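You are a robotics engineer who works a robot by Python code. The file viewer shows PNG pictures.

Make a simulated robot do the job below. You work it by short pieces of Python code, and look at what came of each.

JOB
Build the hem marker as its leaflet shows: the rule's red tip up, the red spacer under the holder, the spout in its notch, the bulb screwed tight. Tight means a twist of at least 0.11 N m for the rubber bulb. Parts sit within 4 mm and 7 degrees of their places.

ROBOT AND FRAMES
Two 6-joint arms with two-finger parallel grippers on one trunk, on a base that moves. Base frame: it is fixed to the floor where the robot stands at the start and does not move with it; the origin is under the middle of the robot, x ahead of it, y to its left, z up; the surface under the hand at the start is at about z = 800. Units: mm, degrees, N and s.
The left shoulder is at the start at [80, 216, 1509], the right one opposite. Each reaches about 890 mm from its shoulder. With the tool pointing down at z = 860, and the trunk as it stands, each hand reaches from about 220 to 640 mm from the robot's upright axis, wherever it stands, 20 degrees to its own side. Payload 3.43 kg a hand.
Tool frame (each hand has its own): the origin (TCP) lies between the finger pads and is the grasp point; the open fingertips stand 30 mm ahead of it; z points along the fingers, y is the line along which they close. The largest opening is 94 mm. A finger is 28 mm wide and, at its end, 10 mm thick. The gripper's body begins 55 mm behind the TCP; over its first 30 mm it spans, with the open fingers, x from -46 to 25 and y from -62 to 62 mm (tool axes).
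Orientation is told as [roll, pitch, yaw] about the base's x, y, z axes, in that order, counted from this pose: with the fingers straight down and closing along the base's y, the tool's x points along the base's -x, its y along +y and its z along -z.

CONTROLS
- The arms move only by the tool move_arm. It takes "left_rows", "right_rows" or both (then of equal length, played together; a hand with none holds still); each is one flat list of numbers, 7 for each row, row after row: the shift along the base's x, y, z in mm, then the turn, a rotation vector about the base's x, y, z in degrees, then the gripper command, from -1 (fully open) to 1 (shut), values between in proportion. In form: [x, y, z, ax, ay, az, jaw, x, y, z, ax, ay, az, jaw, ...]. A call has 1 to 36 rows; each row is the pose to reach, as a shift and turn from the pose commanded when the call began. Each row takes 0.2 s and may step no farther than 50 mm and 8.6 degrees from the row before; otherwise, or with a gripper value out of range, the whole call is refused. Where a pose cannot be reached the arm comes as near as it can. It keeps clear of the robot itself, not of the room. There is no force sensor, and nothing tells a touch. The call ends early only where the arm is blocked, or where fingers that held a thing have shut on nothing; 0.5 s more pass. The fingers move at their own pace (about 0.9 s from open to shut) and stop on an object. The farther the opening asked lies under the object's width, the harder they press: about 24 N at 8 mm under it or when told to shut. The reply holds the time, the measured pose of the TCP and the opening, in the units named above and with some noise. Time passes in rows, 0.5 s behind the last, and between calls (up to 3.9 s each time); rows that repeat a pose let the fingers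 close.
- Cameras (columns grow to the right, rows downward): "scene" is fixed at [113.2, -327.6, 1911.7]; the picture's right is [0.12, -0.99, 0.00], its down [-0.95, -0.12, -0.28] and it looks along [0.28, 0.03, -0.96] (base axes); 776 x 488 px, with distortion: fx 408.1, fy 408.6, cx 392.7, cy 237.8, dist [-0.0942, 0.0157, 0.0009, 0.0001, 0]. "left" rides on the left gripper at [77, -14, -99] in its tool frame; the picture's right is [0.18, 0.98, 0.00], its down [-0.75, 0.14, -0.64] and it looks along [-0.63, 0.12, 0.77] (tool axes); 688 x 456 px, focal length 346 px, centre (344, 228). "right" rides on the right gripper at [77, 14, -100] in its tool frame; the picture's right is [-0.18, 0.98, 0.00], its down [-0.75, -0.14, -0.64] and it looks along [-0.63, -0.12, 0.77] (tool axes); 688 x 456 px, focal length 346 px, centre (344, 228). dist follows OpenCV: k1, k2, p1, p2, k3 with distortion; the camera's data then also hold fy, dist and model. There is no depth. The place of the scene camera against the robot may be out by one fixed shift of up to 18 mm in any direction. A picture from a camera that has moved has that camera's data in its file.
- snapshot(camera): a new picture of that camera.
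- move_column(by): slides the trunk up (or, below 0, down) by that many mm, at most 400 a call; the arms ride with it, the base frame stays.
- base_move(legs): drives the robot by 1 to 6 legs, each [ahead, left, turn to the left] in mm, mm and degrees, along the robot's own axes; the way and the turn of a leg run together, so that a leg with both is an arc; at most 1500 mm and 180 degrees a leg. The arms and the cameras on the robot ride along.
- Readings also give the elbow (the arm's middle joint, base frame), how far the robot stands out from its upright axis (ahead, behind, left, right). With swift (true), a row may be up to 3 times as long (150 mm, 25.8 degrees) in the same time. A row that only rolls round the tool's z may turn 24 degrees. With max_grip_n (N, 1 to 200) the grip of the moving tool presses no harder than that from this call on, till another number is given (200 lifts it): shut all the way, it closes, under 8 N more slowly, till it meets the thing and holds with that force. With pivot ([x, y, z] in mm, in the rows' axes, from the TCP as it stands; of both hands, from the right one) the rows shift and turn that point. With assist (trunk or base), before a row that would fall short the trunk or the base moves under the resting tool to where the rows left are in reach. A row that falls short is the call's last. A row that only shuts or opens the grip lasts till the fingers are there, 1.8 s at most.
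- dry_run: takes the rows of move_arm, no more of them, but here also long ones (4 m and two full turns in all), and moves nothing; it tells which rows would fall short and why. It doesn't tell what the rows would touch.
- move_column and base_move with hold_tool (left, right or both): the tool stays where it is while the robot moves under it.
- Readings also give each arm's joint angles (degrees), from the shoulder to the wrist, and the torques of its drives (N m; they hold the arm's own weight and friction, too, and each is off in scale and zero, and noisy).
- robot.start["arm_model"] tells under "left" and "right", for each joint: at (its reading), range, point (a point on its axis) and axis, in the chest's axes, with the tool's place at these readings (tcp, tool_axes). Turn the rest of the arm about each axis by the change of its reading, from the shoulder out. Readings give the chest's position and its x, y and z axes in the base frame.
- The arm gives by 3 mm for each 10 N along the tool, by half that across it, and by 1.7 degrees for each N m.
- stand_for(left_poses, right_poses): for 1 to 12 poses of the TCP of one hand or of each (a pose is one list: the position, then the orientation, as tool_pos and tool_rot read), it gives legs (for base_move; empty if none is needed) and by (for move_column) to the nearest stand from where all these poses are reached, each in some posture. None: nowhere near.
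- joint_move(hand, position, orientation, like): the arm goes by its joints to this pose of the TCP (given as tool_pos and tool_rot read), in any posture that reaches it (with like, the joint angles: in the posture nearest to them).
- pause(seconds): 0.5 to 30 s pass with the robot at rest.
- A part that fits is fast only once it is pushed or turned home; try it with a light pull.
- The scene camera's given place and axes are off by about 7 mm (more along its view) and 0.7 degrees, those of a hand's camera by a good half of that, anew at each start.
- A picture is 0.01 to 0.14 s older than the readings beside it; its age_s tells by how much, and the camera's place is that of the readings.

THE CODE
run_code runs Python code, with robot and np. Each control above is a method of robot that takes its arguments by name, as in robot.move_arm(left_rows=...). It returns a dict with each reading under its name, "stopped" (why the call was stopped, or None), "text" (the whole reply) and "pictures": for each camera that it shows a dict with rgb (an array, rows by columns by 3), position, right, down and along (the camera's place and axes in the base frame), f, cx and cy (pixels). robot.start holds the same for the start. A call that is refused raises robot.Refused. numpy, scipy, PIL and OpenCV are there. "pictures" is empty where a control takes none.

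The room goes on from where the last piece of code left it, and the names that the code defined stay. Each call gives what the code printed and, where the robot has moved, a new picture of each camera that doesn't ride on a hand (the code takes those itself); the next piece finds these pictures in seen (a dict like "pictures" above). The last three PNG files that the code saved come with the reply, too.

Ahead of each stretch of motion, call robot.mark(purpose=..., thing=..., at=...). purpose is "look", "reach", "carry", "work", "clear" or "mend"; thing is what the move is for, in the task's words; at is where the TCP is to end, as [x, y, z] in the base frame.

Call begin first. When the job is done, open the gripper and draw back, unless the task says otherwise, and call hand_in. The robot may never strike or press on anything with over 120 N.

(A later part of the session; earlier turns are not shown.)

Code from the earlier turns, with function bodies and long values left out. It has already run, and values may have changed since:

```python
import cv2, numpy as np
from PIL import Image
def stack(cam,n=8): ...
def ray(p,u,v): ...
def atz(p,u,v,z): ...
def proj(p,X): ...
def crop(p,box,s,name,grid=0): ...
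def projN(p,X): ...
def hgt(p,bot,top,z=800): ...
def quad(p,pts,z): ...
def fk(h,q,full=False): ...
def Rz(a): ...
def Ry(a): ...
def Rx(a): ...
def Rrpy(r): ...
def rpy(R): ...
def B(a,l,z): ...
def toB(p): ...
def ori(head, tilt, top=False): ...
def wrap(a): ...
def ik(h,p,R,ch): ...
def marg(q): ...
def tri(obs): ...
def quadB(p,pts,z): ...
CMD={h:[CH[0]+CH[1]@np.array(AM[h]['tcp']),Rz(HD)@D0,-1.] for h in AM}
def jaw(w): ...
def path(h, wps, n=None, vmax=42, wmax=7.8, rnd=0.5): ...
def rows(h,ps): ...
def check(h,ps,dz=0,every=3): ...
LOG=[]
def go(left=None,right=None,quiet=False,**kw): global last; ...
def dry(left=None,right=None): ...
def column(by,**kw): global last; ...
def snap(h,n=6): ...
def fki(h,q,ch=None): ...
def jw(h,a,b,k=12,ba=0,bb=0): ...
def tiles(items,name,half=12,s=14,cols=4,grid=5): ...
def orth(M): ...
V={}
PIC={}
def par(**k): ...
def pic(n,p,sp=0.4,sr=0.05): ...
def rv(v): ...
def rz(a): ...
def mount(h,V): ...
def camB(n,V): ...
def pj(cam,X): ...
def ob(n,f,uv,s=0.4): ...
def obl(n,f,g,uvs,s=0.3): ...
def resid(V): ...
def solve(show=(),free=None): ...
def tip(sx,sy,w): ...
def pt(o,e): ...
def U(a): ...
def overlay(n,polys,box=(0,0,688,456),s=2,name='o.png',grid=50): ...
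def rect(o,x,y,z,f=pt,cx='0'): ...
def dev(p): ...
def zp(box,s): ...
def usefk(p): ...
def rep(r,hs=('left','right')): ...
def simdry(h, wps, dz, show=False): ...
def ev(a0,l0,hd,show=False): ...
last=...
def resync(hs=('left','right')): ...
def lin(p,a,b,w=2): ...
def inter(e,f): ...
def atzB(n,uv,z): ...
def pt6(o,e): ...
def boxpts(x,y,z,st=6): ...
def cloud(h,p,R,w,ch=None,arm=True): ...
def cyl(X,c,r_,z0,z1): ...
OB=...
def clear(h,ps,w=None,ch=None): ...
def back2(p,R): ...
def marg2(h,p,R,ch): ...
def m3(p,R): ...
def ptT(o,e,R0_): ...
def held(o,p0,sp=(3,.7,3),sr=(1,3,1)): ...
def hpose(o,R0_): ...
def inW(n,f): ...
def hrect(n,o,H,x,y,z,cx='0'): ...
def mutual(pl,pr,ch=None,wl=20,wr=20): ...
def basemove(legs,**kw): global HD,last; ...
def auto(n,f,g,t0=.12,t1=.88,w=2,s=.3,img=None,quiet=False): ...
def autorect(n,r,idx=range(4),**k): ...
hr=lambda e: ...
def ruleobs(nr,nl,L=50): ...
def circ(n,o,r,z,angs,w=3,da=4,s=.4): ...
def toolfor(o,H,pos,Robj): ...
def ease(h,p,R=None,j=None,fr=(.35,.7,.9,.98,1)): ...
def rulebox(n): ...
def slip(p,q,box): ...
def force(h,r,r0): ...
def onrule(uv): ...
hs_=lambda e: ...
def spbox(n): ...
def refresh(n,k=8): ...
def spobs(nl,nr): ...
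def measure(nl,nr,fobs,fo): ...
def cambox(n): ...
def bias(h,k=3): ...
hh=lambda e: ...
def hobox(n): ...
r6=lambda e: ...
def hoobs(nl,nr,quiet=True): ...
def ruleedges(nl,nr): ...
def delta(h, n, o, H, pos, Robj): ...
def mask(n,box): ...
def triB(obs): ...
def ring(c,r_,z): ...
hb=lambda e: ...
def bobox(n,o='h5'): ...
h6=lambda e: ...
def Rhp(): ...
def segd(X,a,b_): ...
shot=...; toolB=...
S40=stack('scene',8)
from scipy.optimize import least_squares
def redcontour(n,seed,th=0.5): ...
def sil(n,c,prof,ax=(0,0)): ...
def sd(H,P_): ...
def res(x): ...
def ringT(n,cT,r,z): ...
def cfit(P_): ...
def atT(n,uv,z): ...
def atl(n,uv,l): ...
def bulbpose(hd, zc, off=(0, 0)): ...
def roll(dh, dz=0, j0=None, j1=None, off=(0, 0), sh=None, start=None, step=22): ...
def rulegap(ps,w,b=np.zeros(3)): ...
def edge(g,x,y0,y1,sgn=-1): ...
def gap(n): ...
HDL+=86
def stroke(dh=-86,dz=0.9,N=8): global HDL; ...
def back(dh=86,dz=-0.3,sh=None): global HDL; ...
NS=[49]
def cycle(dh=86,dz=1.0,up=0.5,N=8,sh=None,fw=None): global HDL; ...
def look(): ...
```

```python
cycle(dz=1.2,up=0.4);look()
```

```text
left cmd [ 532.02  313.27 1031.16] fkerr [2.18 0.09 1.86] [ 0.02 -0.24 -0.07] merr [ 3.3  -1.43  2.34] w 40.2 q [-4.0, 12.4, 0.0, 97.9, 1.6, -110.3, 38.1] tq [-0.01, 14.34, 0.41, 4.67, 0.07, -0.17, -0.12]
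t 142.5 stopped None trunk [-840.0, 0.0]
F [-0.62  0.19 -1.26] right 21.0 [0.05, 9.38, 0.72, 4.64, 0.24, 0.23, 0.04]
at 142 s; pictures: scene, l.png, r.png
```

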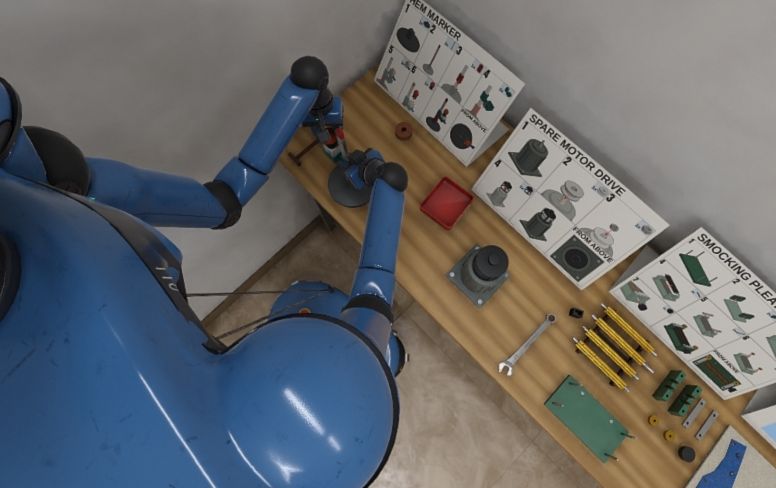

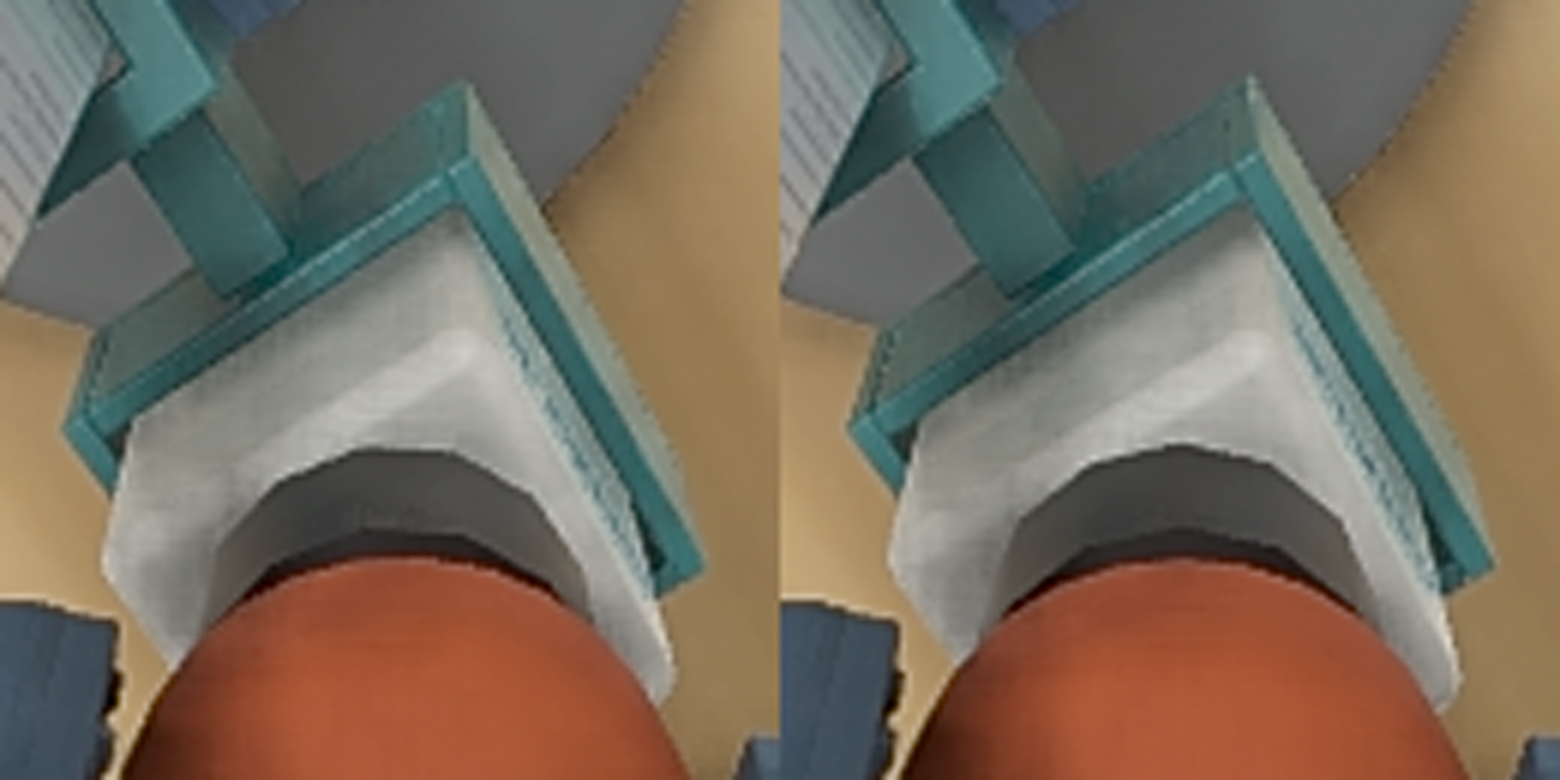

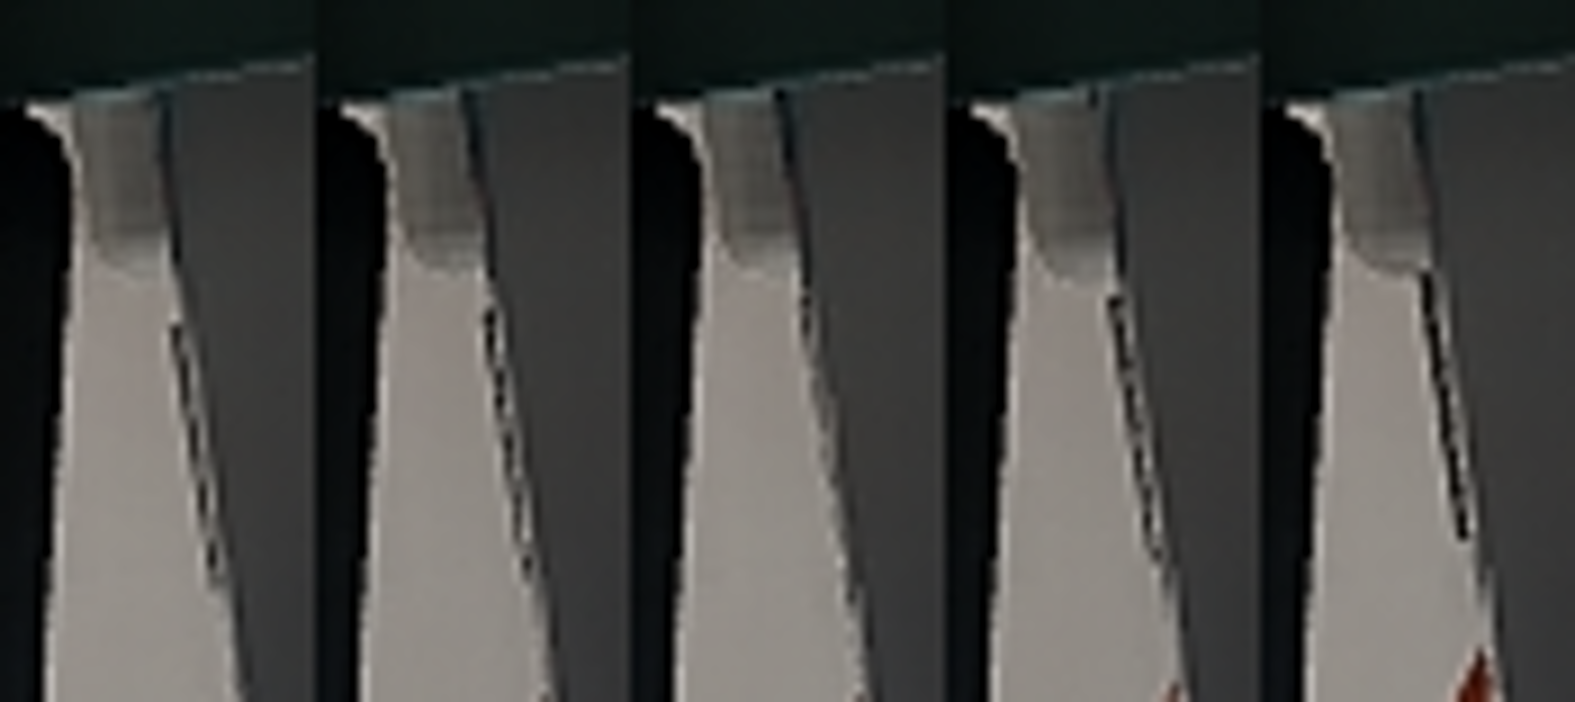

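```python
cycle(dz=0.7,up=0.4,fw=52);look()
def phase(n,zc=967.9):
    # angle of the cap's facets in the tool frame, from its lower outline
    g=PIC[n]['rgb'].astype(float).mean(2);P_=[]
    for x in range(321,372):
        y=int(108+31-np.sqrt(max(33**2-(x-346)**2,0))*31/33);P_.append((x,edge(g,x,y-5,y+6)))
    z=toolB(n,V)[0][2]-zc;X=np.array([atT(n,q,z)[:2] for q in P_]);best=None;S=360/14
    for ph in np.arange(0,S,3):
        def f(x):
            d=X-x[:2];a=(np.degrees(np.arctan2(d[:,1],d[:,0]))-x[3])%S-S/2
            return np.r_[np.hypot(*d.T)*np.cos(np.radians(a))-x[2],(x[2]-15.6)*1]
        s=least_squares(f,[0,0,15.6,ph],loss='soft_l1',f_scale=.15)
        if best is None or s.cost<best.cost: best=s
    return best.x[:3].round(2),round(best.x[3]%S,1),round(best.cost,3)
for k in range(48,NS[0]): print(k,phase(f'L{k}',967.9+.72*max(54-k,0)))
```

```text
left cmd [ 532.02  313.27 1030.86] fkerr [1.84 0.8  1.61] [ 0.   -0.13  0.33] merr [ 3.09 -0.69  2.44] w 40.1 q [-3.9, 12.4, 0.0, 97.8, 1.6, -110.3, 72.4] tq [-0.86, 12.75, 0.36, 5.21, 0.39, -0.45, -0.27]
t 146.2 stopped None trunk [-840.0, 0.0]
F [-1.89 -1.73 -0.27] right 21.0 [0.26, 9.45, 0.26, 4.85, 0.33, 0.34, -0.04]
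48 (array([-2.12,  0.18, 15.77]), np.float64(13.2), np.float64(0.149))
49 (array([-1.  , -0.1 , 15.68]), np.float64(22.8), np.float64(0.069))
50 (array([-1.03, -0.02, 15.69]), np.float64(5.3), np.float64(0.053))
51 (array([-0.09,  0.15, 15.64]), np.float64(14.3), np.float64(0.059))
52 (array([-0.08, -0.14, 15.73]), np.float64(22.5), np.float64(0.082))
53 (array([-0.97, -0.03, 15.7 ]), np.float64(5.2), np.float64(0.056))
54 (array([-0.77,  0.3 , 15.66]), np.float64(14.9), np.float64(0.046))
55 (array([ 3.76, -0.02, 13.23]), np.float64(10.6), np.float64(6.808))
at 146 s; pictures: scene, l.png, r.png
```

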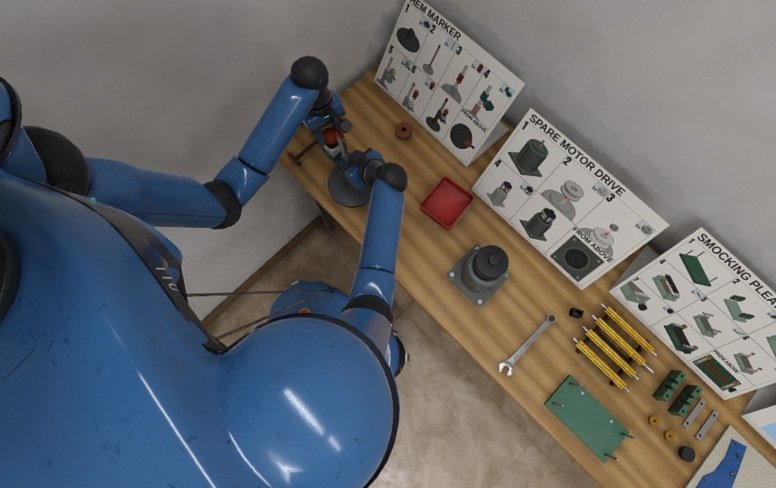

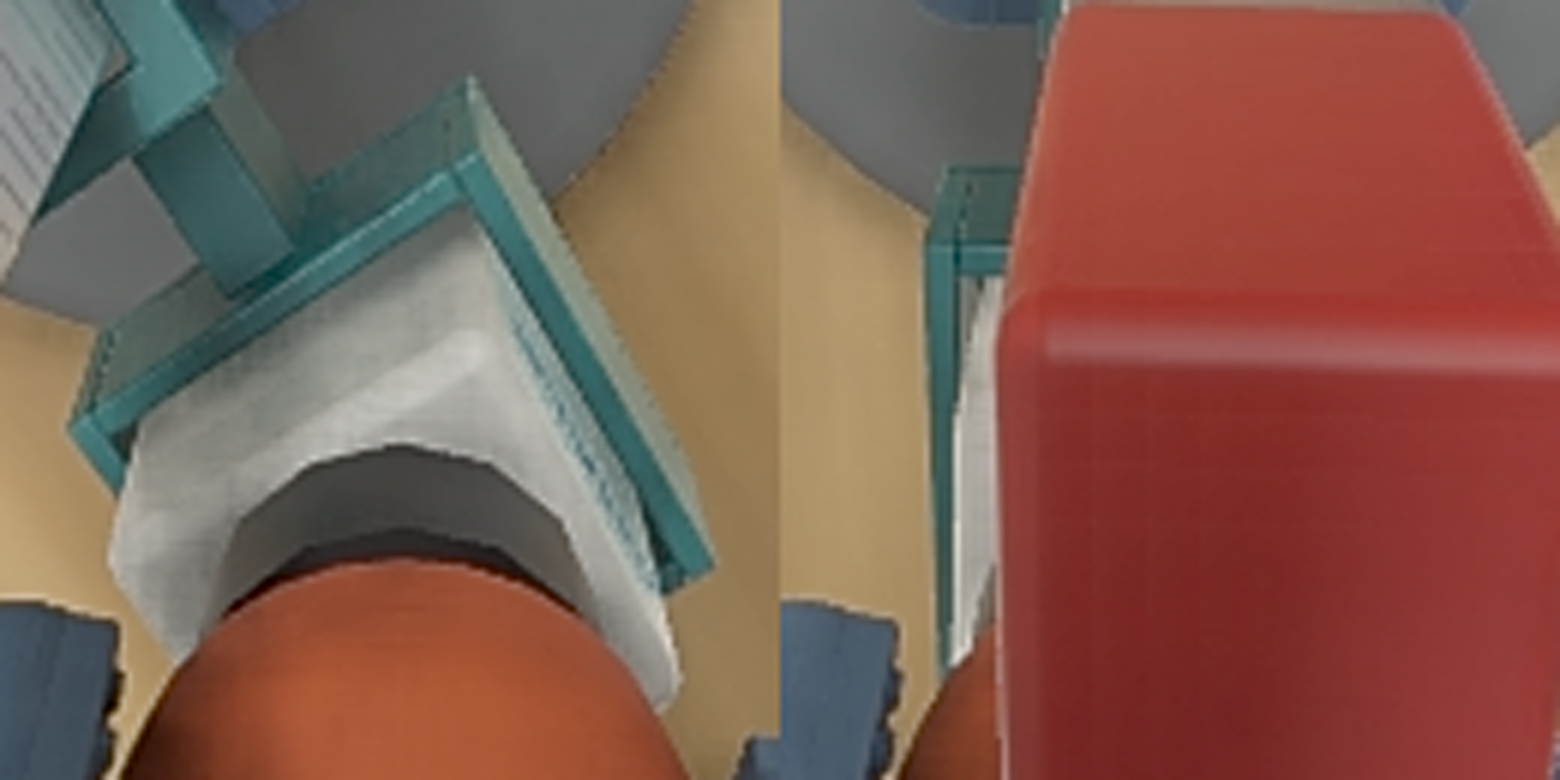

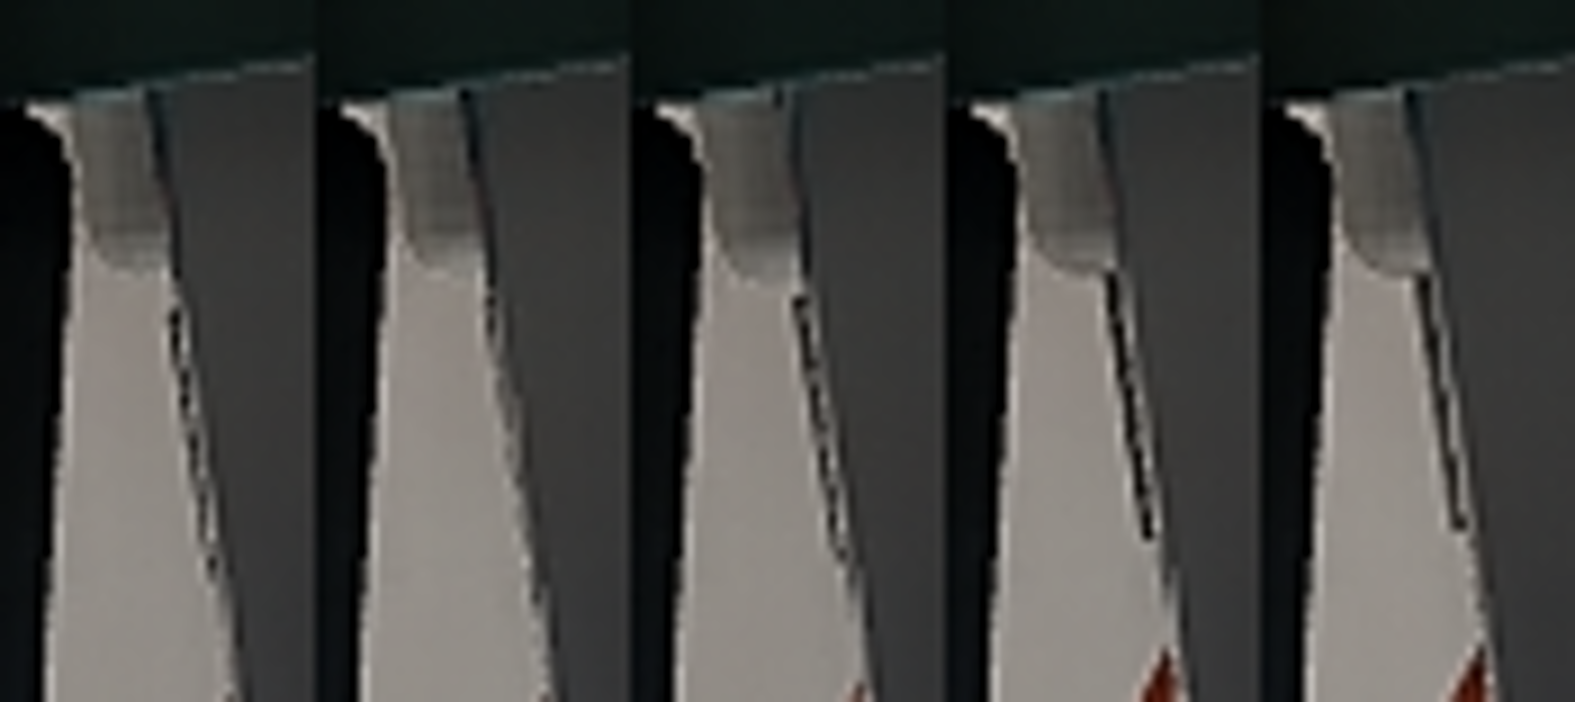

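```python
T7=[r['left_joint torques'][6] for r,c in LOG]
print(np.round(T7[-30:],2));print('free',np.mean(T7[:-10]),np.std(T7[:-10]))
tq=[last['left_joint torques'][6]];q7=[last['left_joint angles'][6]]
for i in range(4):
    r=robot.pause(seconds=0.5);tq.append(r['left_joint torques'][6]);q7.append(r['left_joint angles'][6])
last=r;print(tq,np.mean(tq),q7,r['t'])
shot('L55b','left');crop(PIC['L55b'],(150,0,550,400),3,'l.png',50)
```

```text
[-0.04 -0.03 -0.09  0.   -0.03 -0.02 -0.09 -0.04 -0.1   0.01 -0.03 -0.03
 -0.02 -0.02 -0.03 -0.04 -0.02 -0.09  0.03 -0.09 -0.1  -0.02 -0.05  0.04
 -0.12 -0.11 -0.09  0.   -0.12 -0.27]
free -0.028305084745762713 0.04283007585650735
[-0.27, -0.16, -0.15, -0.16, -0.16] -0.18000000000000002 [72.4, 72.3, 72.3, 72.3, 72.3] 148.2
at 148 s; pictures: scene, l.png
```

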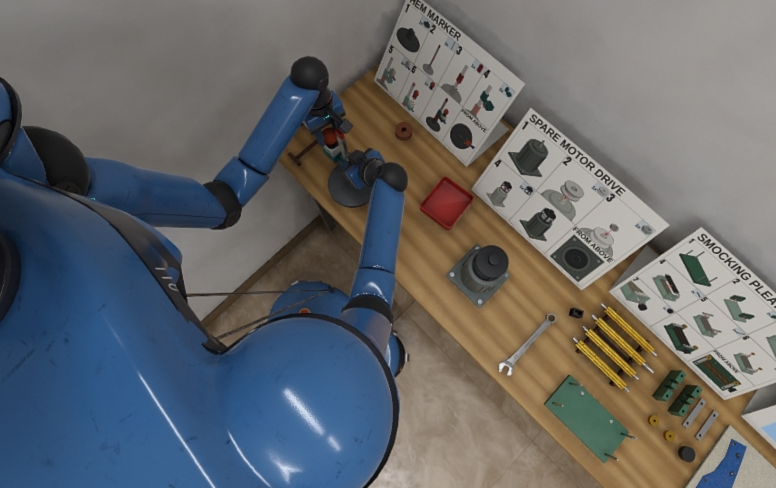

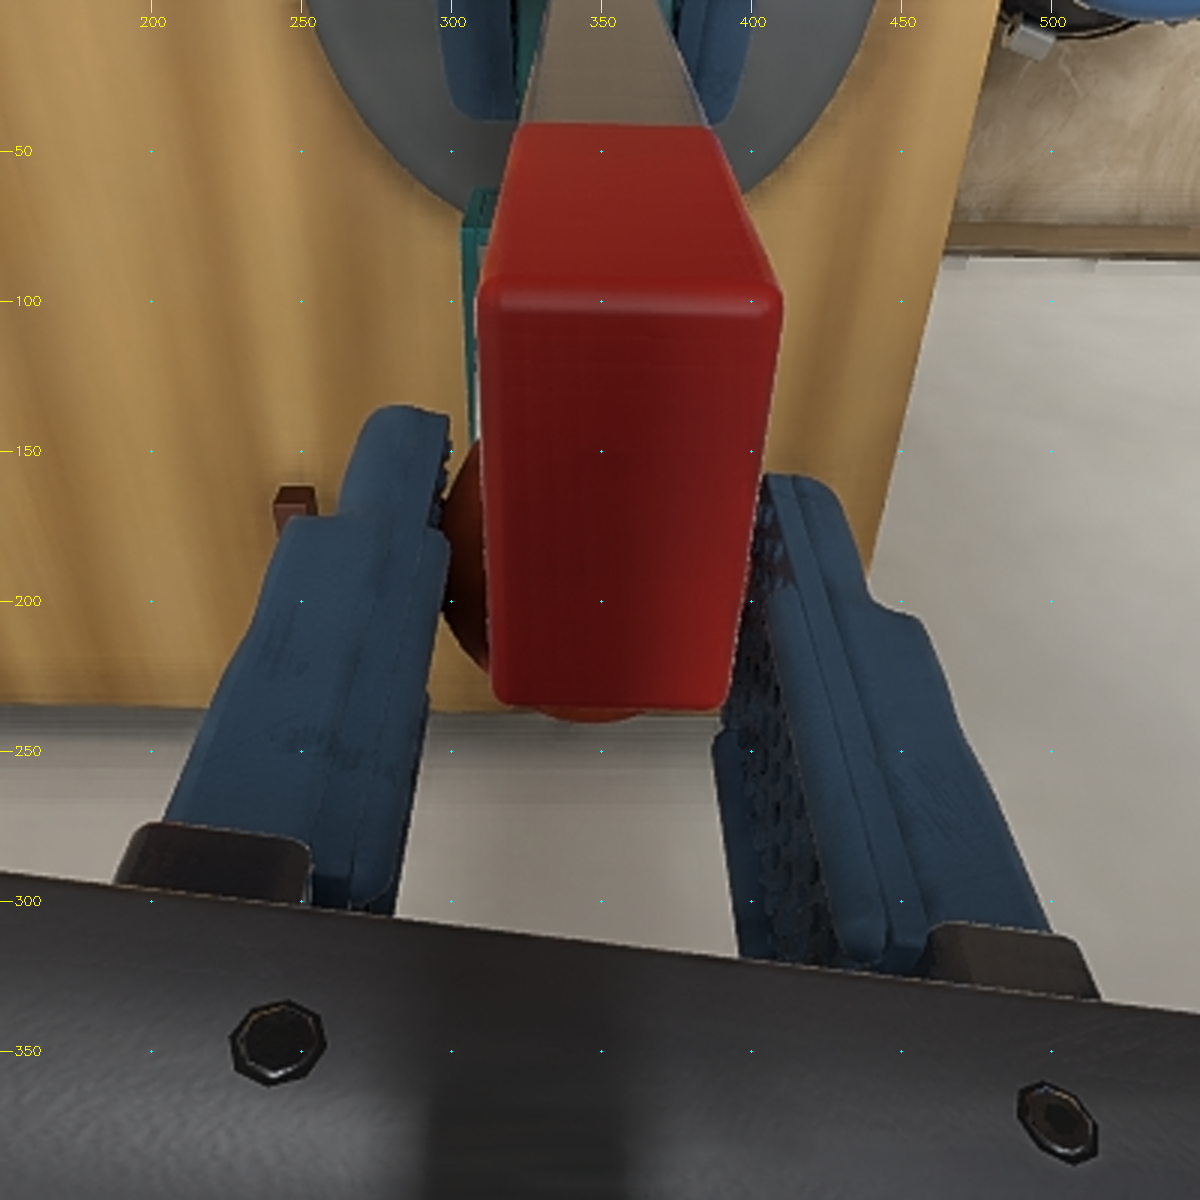

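```python
go(left=roll(-16,0.2,step=8),max_grip_n=10);HDL-=16
tq=[last['left_joint torques'][6]]
for i in range(2):
    last=robot.pause(seconds=0.5);tq.append(last['left_joint torques'][6])
print(tq,np.mean(tq),HDL)
look();print(phase(f'L{NS[0]-1}'),'expected without slip',(14.9+86)%(360/14))
```

```text
left cmd [ 532.02  313.26 1030.66] fkerr [ 2.03 -0.32  1.47] [0.06 0.08 0.26] merr [ 2.47 -0.54  1.74] w 40.1 q [-4.1, 12.5, 0.0, 97.6, 1.5, -110.4, 56.5] tq [-0.12, 14.15, 0.4, 5.06, 0.23, -0.26, -0.37]
t 149.0 stopped None trunk [-840.0, 0.0]
[-0.37, -0.31, -0.34] -0.34 65.0
F [-1.15 -0.79  0.18] right 21.0 [0.14, 9.36, 0.01, 5.1, 0.17, 0.21, -0.08]
(array([-0.95, -0.07, 15.69]), np.float64(21.9), np.float64(0.065)) expected without slip 23.75714285714286
at 150 s; pictures: scene, l.png, r.png
```

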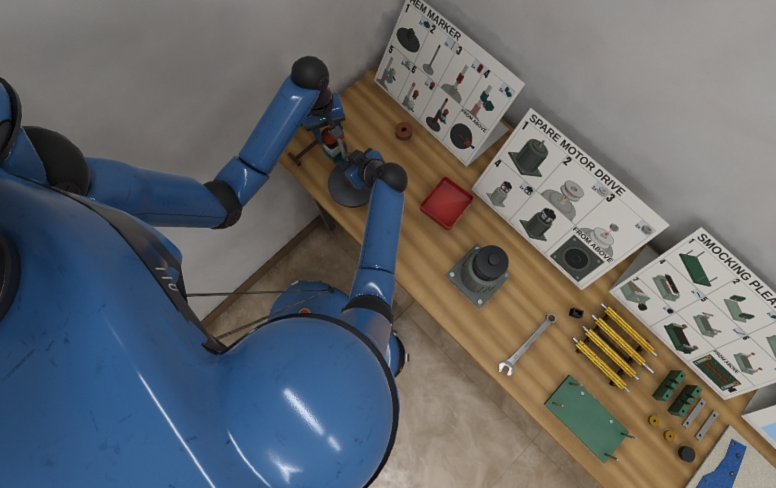

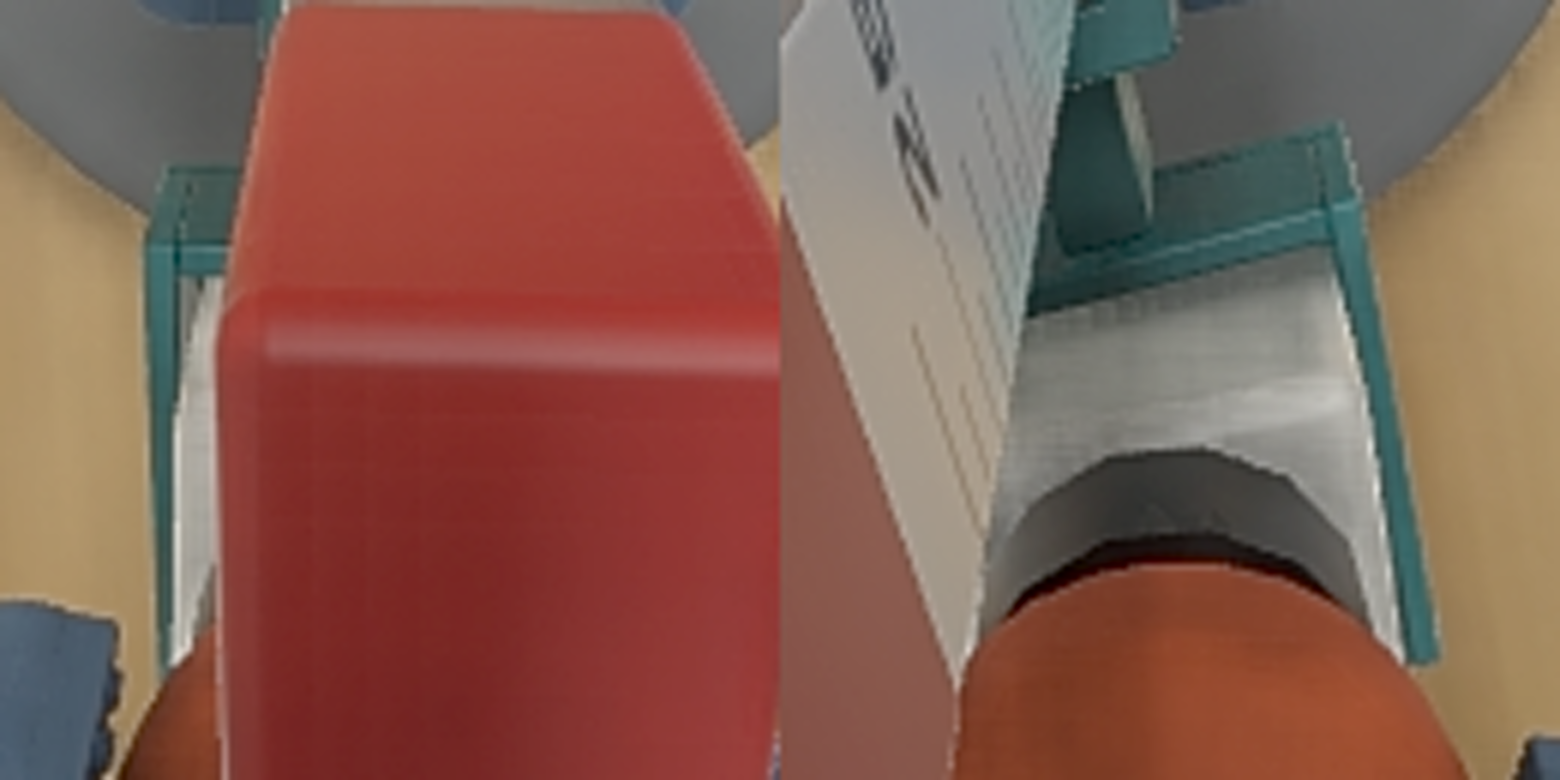

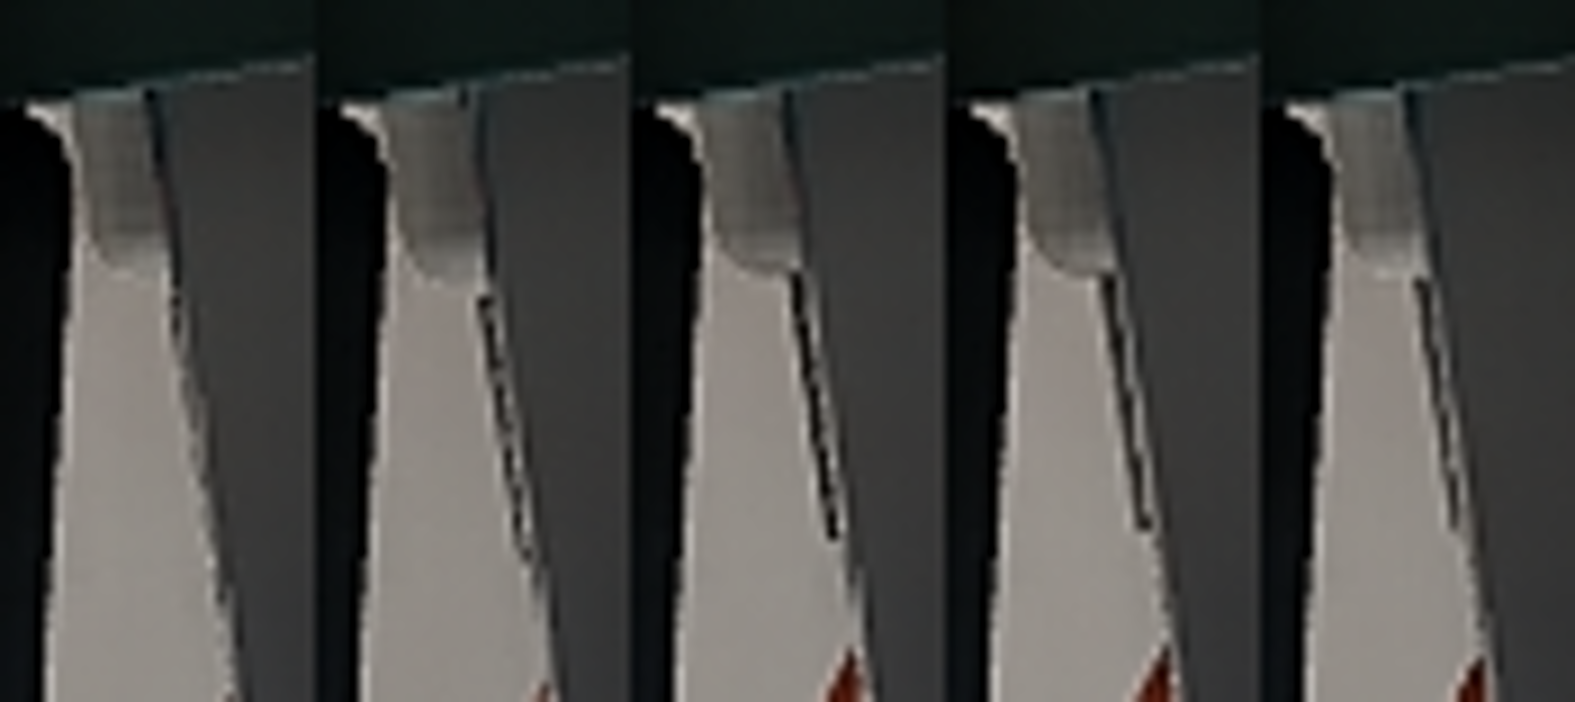

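```python
robot.mark(purpose='clear',thing='hem marker',at=[float(x) for x in B(630,395,1070)])
go(left=[[CMD['left'][0],CMD['left'][1],jaw(56)]],right=[[CMD['right'][0],CMD['right'][1],jaw(50)]],max_grip_n=200)
shot('L60','left');shot('R60','right')
crop(PIC['L60'],(0,0,688,456),2,'l.png',50)
crop(PIC['R60'],(220,0,470,310),4,'r.png',50)
wl=[(CMD['left'][0]+B(50*np.cos(np.radians(65)),50*np.sin(np.radians(65)),18),None,jaw(62)),(B(630,395,1070),ori(65,0),jaw(80))]
wr=[(CMD['right'][0]-50*CMD['right'][1][:,2],None,jaw(58)),(B(515,110,1020),ori(84,48),jaw(80))]
n=max(path('left',wl,'n'),path('right',wr,'n'))+1
pl=path('left',wl,n);pr=path('right',wr,n)
OB['bulb']=((534.5,313),20.5,967,1029)
check('left',pl,every=1);clear('left',pl);clear('right',pr);print(rulegap(pl,60,B(2,0,2)),mutual(pl,pr,None,60,60));dry(pl,pr)
```

```text
left cmd [ 532.02  313.26 1030.66] fkerr [ 2.03 -0.32  1.47] [ 0.06  0.07 -0.34] merr [ 2.63 -0.42  1.34] w 56.2 q [-4.1, 12.5, 0.0, 97.6, 1.5, -110.4, 55.9] tq [0.33, 14.89, 0.41, 5.31, 0.16, -0.06, -0.07]
right cmd [539.56 239.37 959.28] fkerr [-4.31  1.   -2.1 ] [-0.09 -0.   -0.03] merr [-4.6   1.11 -3.08] w 50.1 q [-25.4, 10.0, 0.0, 75.2, 42.7, -58.9, -65.6] tq [0.36, 11.46, 0.46, 6.41, 0.73, 0.35, -0.01]
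t 151.0 stopped None trunk [-840.0, 0.0]
0 [ 538.  325. 1035.] [  -3.   13.    0.   97.    2. -111.   55.] m4 el [ 233.  272. 1165.] wr [ 538.  331. 1240.]
1 [ 550.  348. 1045.] [   0.   16.    0.   94.    2. -111.   52.] m4 el [ 248.  282. 1171.] wr [ 550.  354. 1250.]
2 [ 569.  366. 1053.] [   1.   20.    0.   90.    1. -111.   51.] m4 el [ 269.  290. 1181.] wr [ 569.  370. 1258.]
3 [ 593.  377. 1060.] [   2.   25.    0.   85.    1. -110.   50.] m5 el [ 292.  298. 1194.] wr [ 593.  380. 1265.]
4 [ 618.  389. 1067.] [   2.   29.    0.   79.    0. -108.   49.] m7 el [ 316.  306. 1210.] wr [ 618.  390. 1272.]
5 [ 630.  395. 1070.] [   2.   32.    0.   75.    0. -107.   49.] m8 el [ 327.  310. 1219.] wr [ 630.  395. 1275.]
left clear {'rule': (25.8, 0), 'bottle': (25.0, 0), 'bulb': (6.1, 0)}
right clear {'rule': (12.2, 0), 'holder': (27.3, 0), 'bottle': (29.7, 0), 'bulb': (37.5, 0)}
27.664872944059443 57.67154536012168
every row is in reach
at 151 s; pictures: scene, l.png, r.png
```

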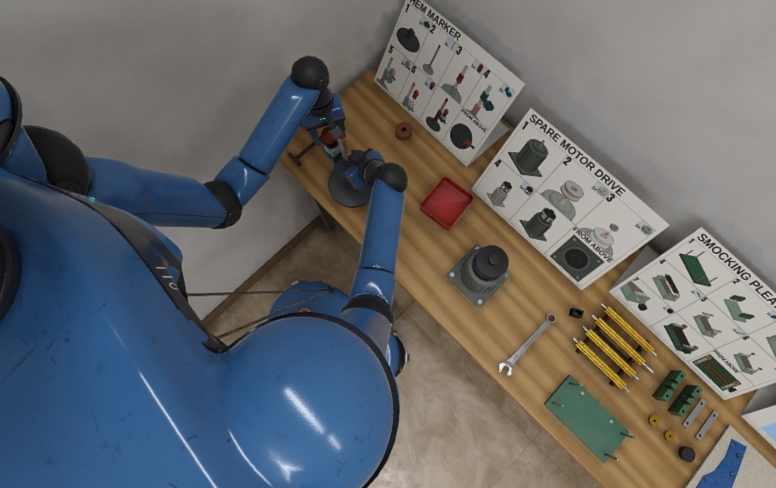

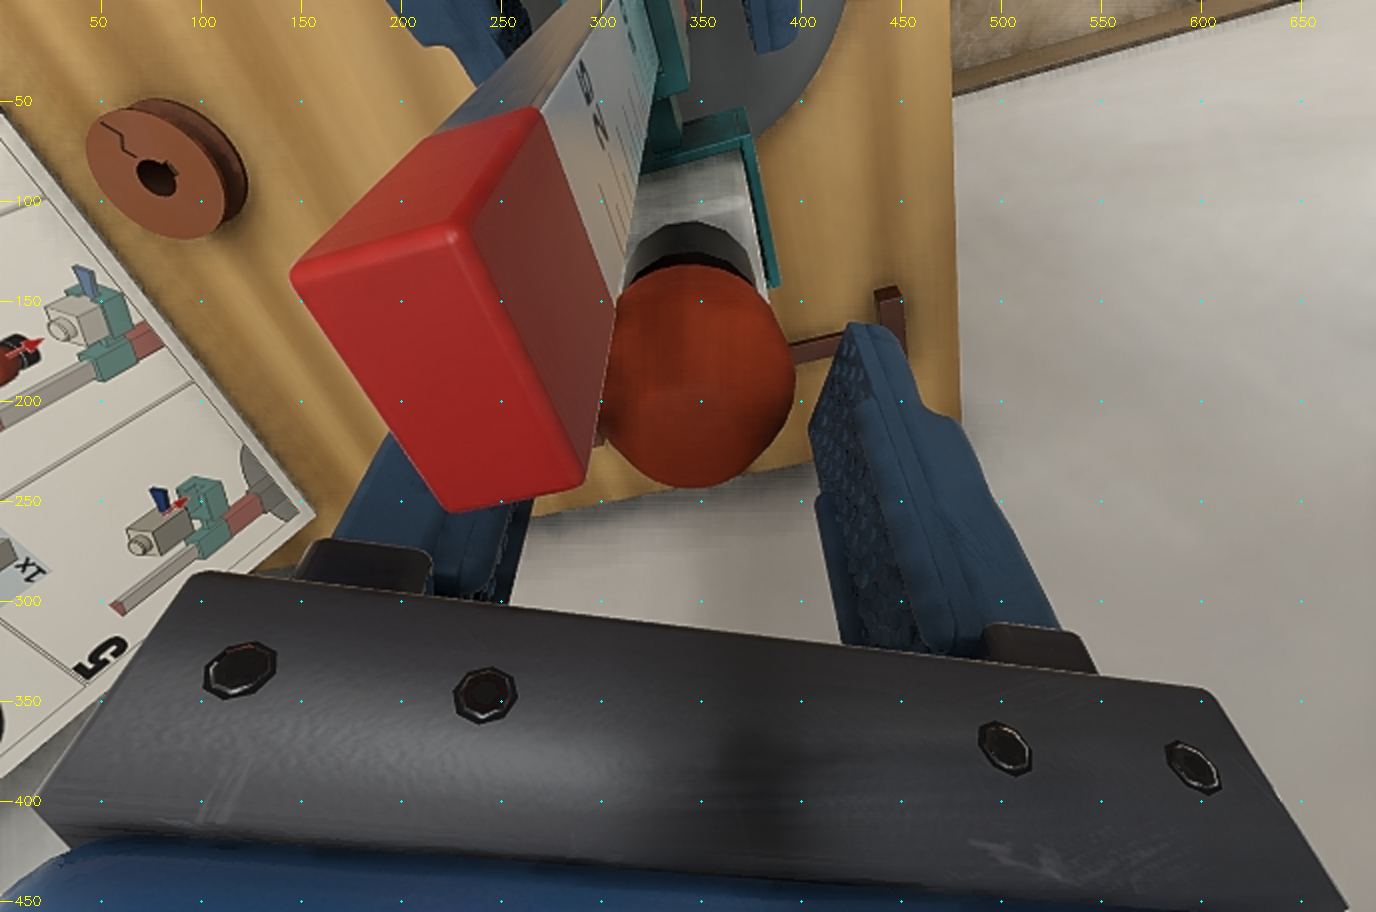

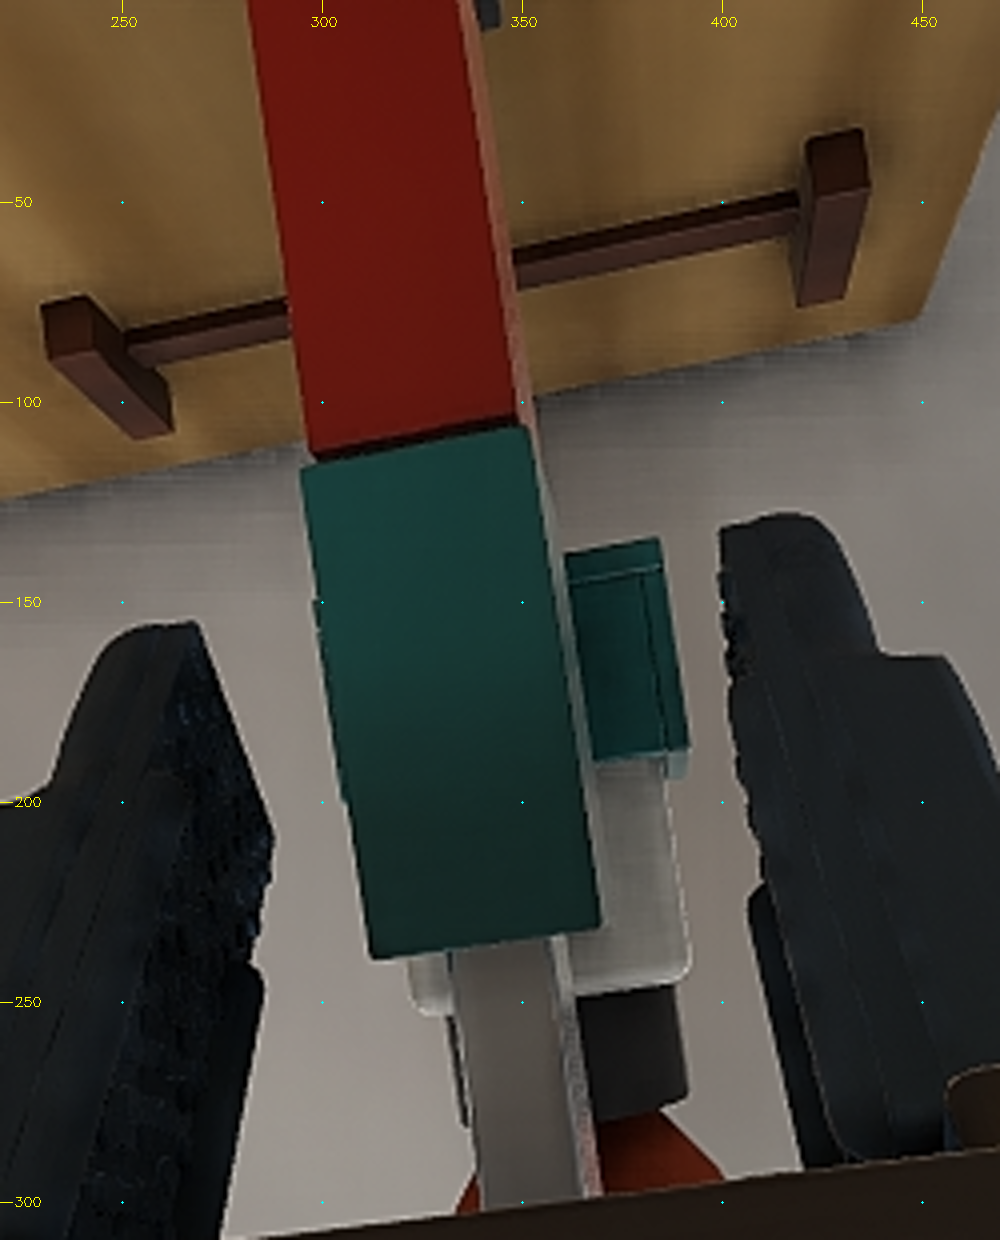

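```python
print(phase('L60'))
go(left=pl,right=pr)
shot('R61','right');shot('L61','left')
S61=stack('scene',10)
a=np.hstack([S40['rgb'][100:220,290:410],S61['rgb'][100:220,290:410]]);Image.fromarray(cv2.resize(a,None,fx=6,fy=6,interpolation=cv2.INTER_CUBIC)).save('s.png')
crop(PIC['R61'],(220,0,470,310),4,'r.png',50)
crop(PIC['L61'],(0,0,688,456),2,'l.png',50)
```

```text
(array([-1.34, -0.45, 15.75]), np.float64(19.9), np.float64(0.113))
left cmd [ 630.  395. 1070.] fkerr [2.89 1.33 3.77] [ 0.17 -0.26 -0.19] merr [2.35 1.4  2.1 ] w 79.9 q [2.4, 32.0, 0.0, 75.1, -0.1, -106.8, 49.0] tq [-0.13, 21.07, 0.38, 5.51, 0.07, -0.15, 0.02]
right cmd [ 515.  110. 1020.] fkerr [-1.18  0.66 -1.79] [0.11 0.27 0.19] merr [ 0.26  0.18 -0.7 ] w 80.1 q [-11.0, -6.9, 0.0, 105.5, 42.0, -74.5, -62.4] tq [-0.46, 6.18, 0.45, 6.41, 0.73, 0.51, 0.0]
t 152.8 stopped None trunk [-840.0, 0.0]
at 153 s; pictures: scene, s.png, r.png, l.png
```

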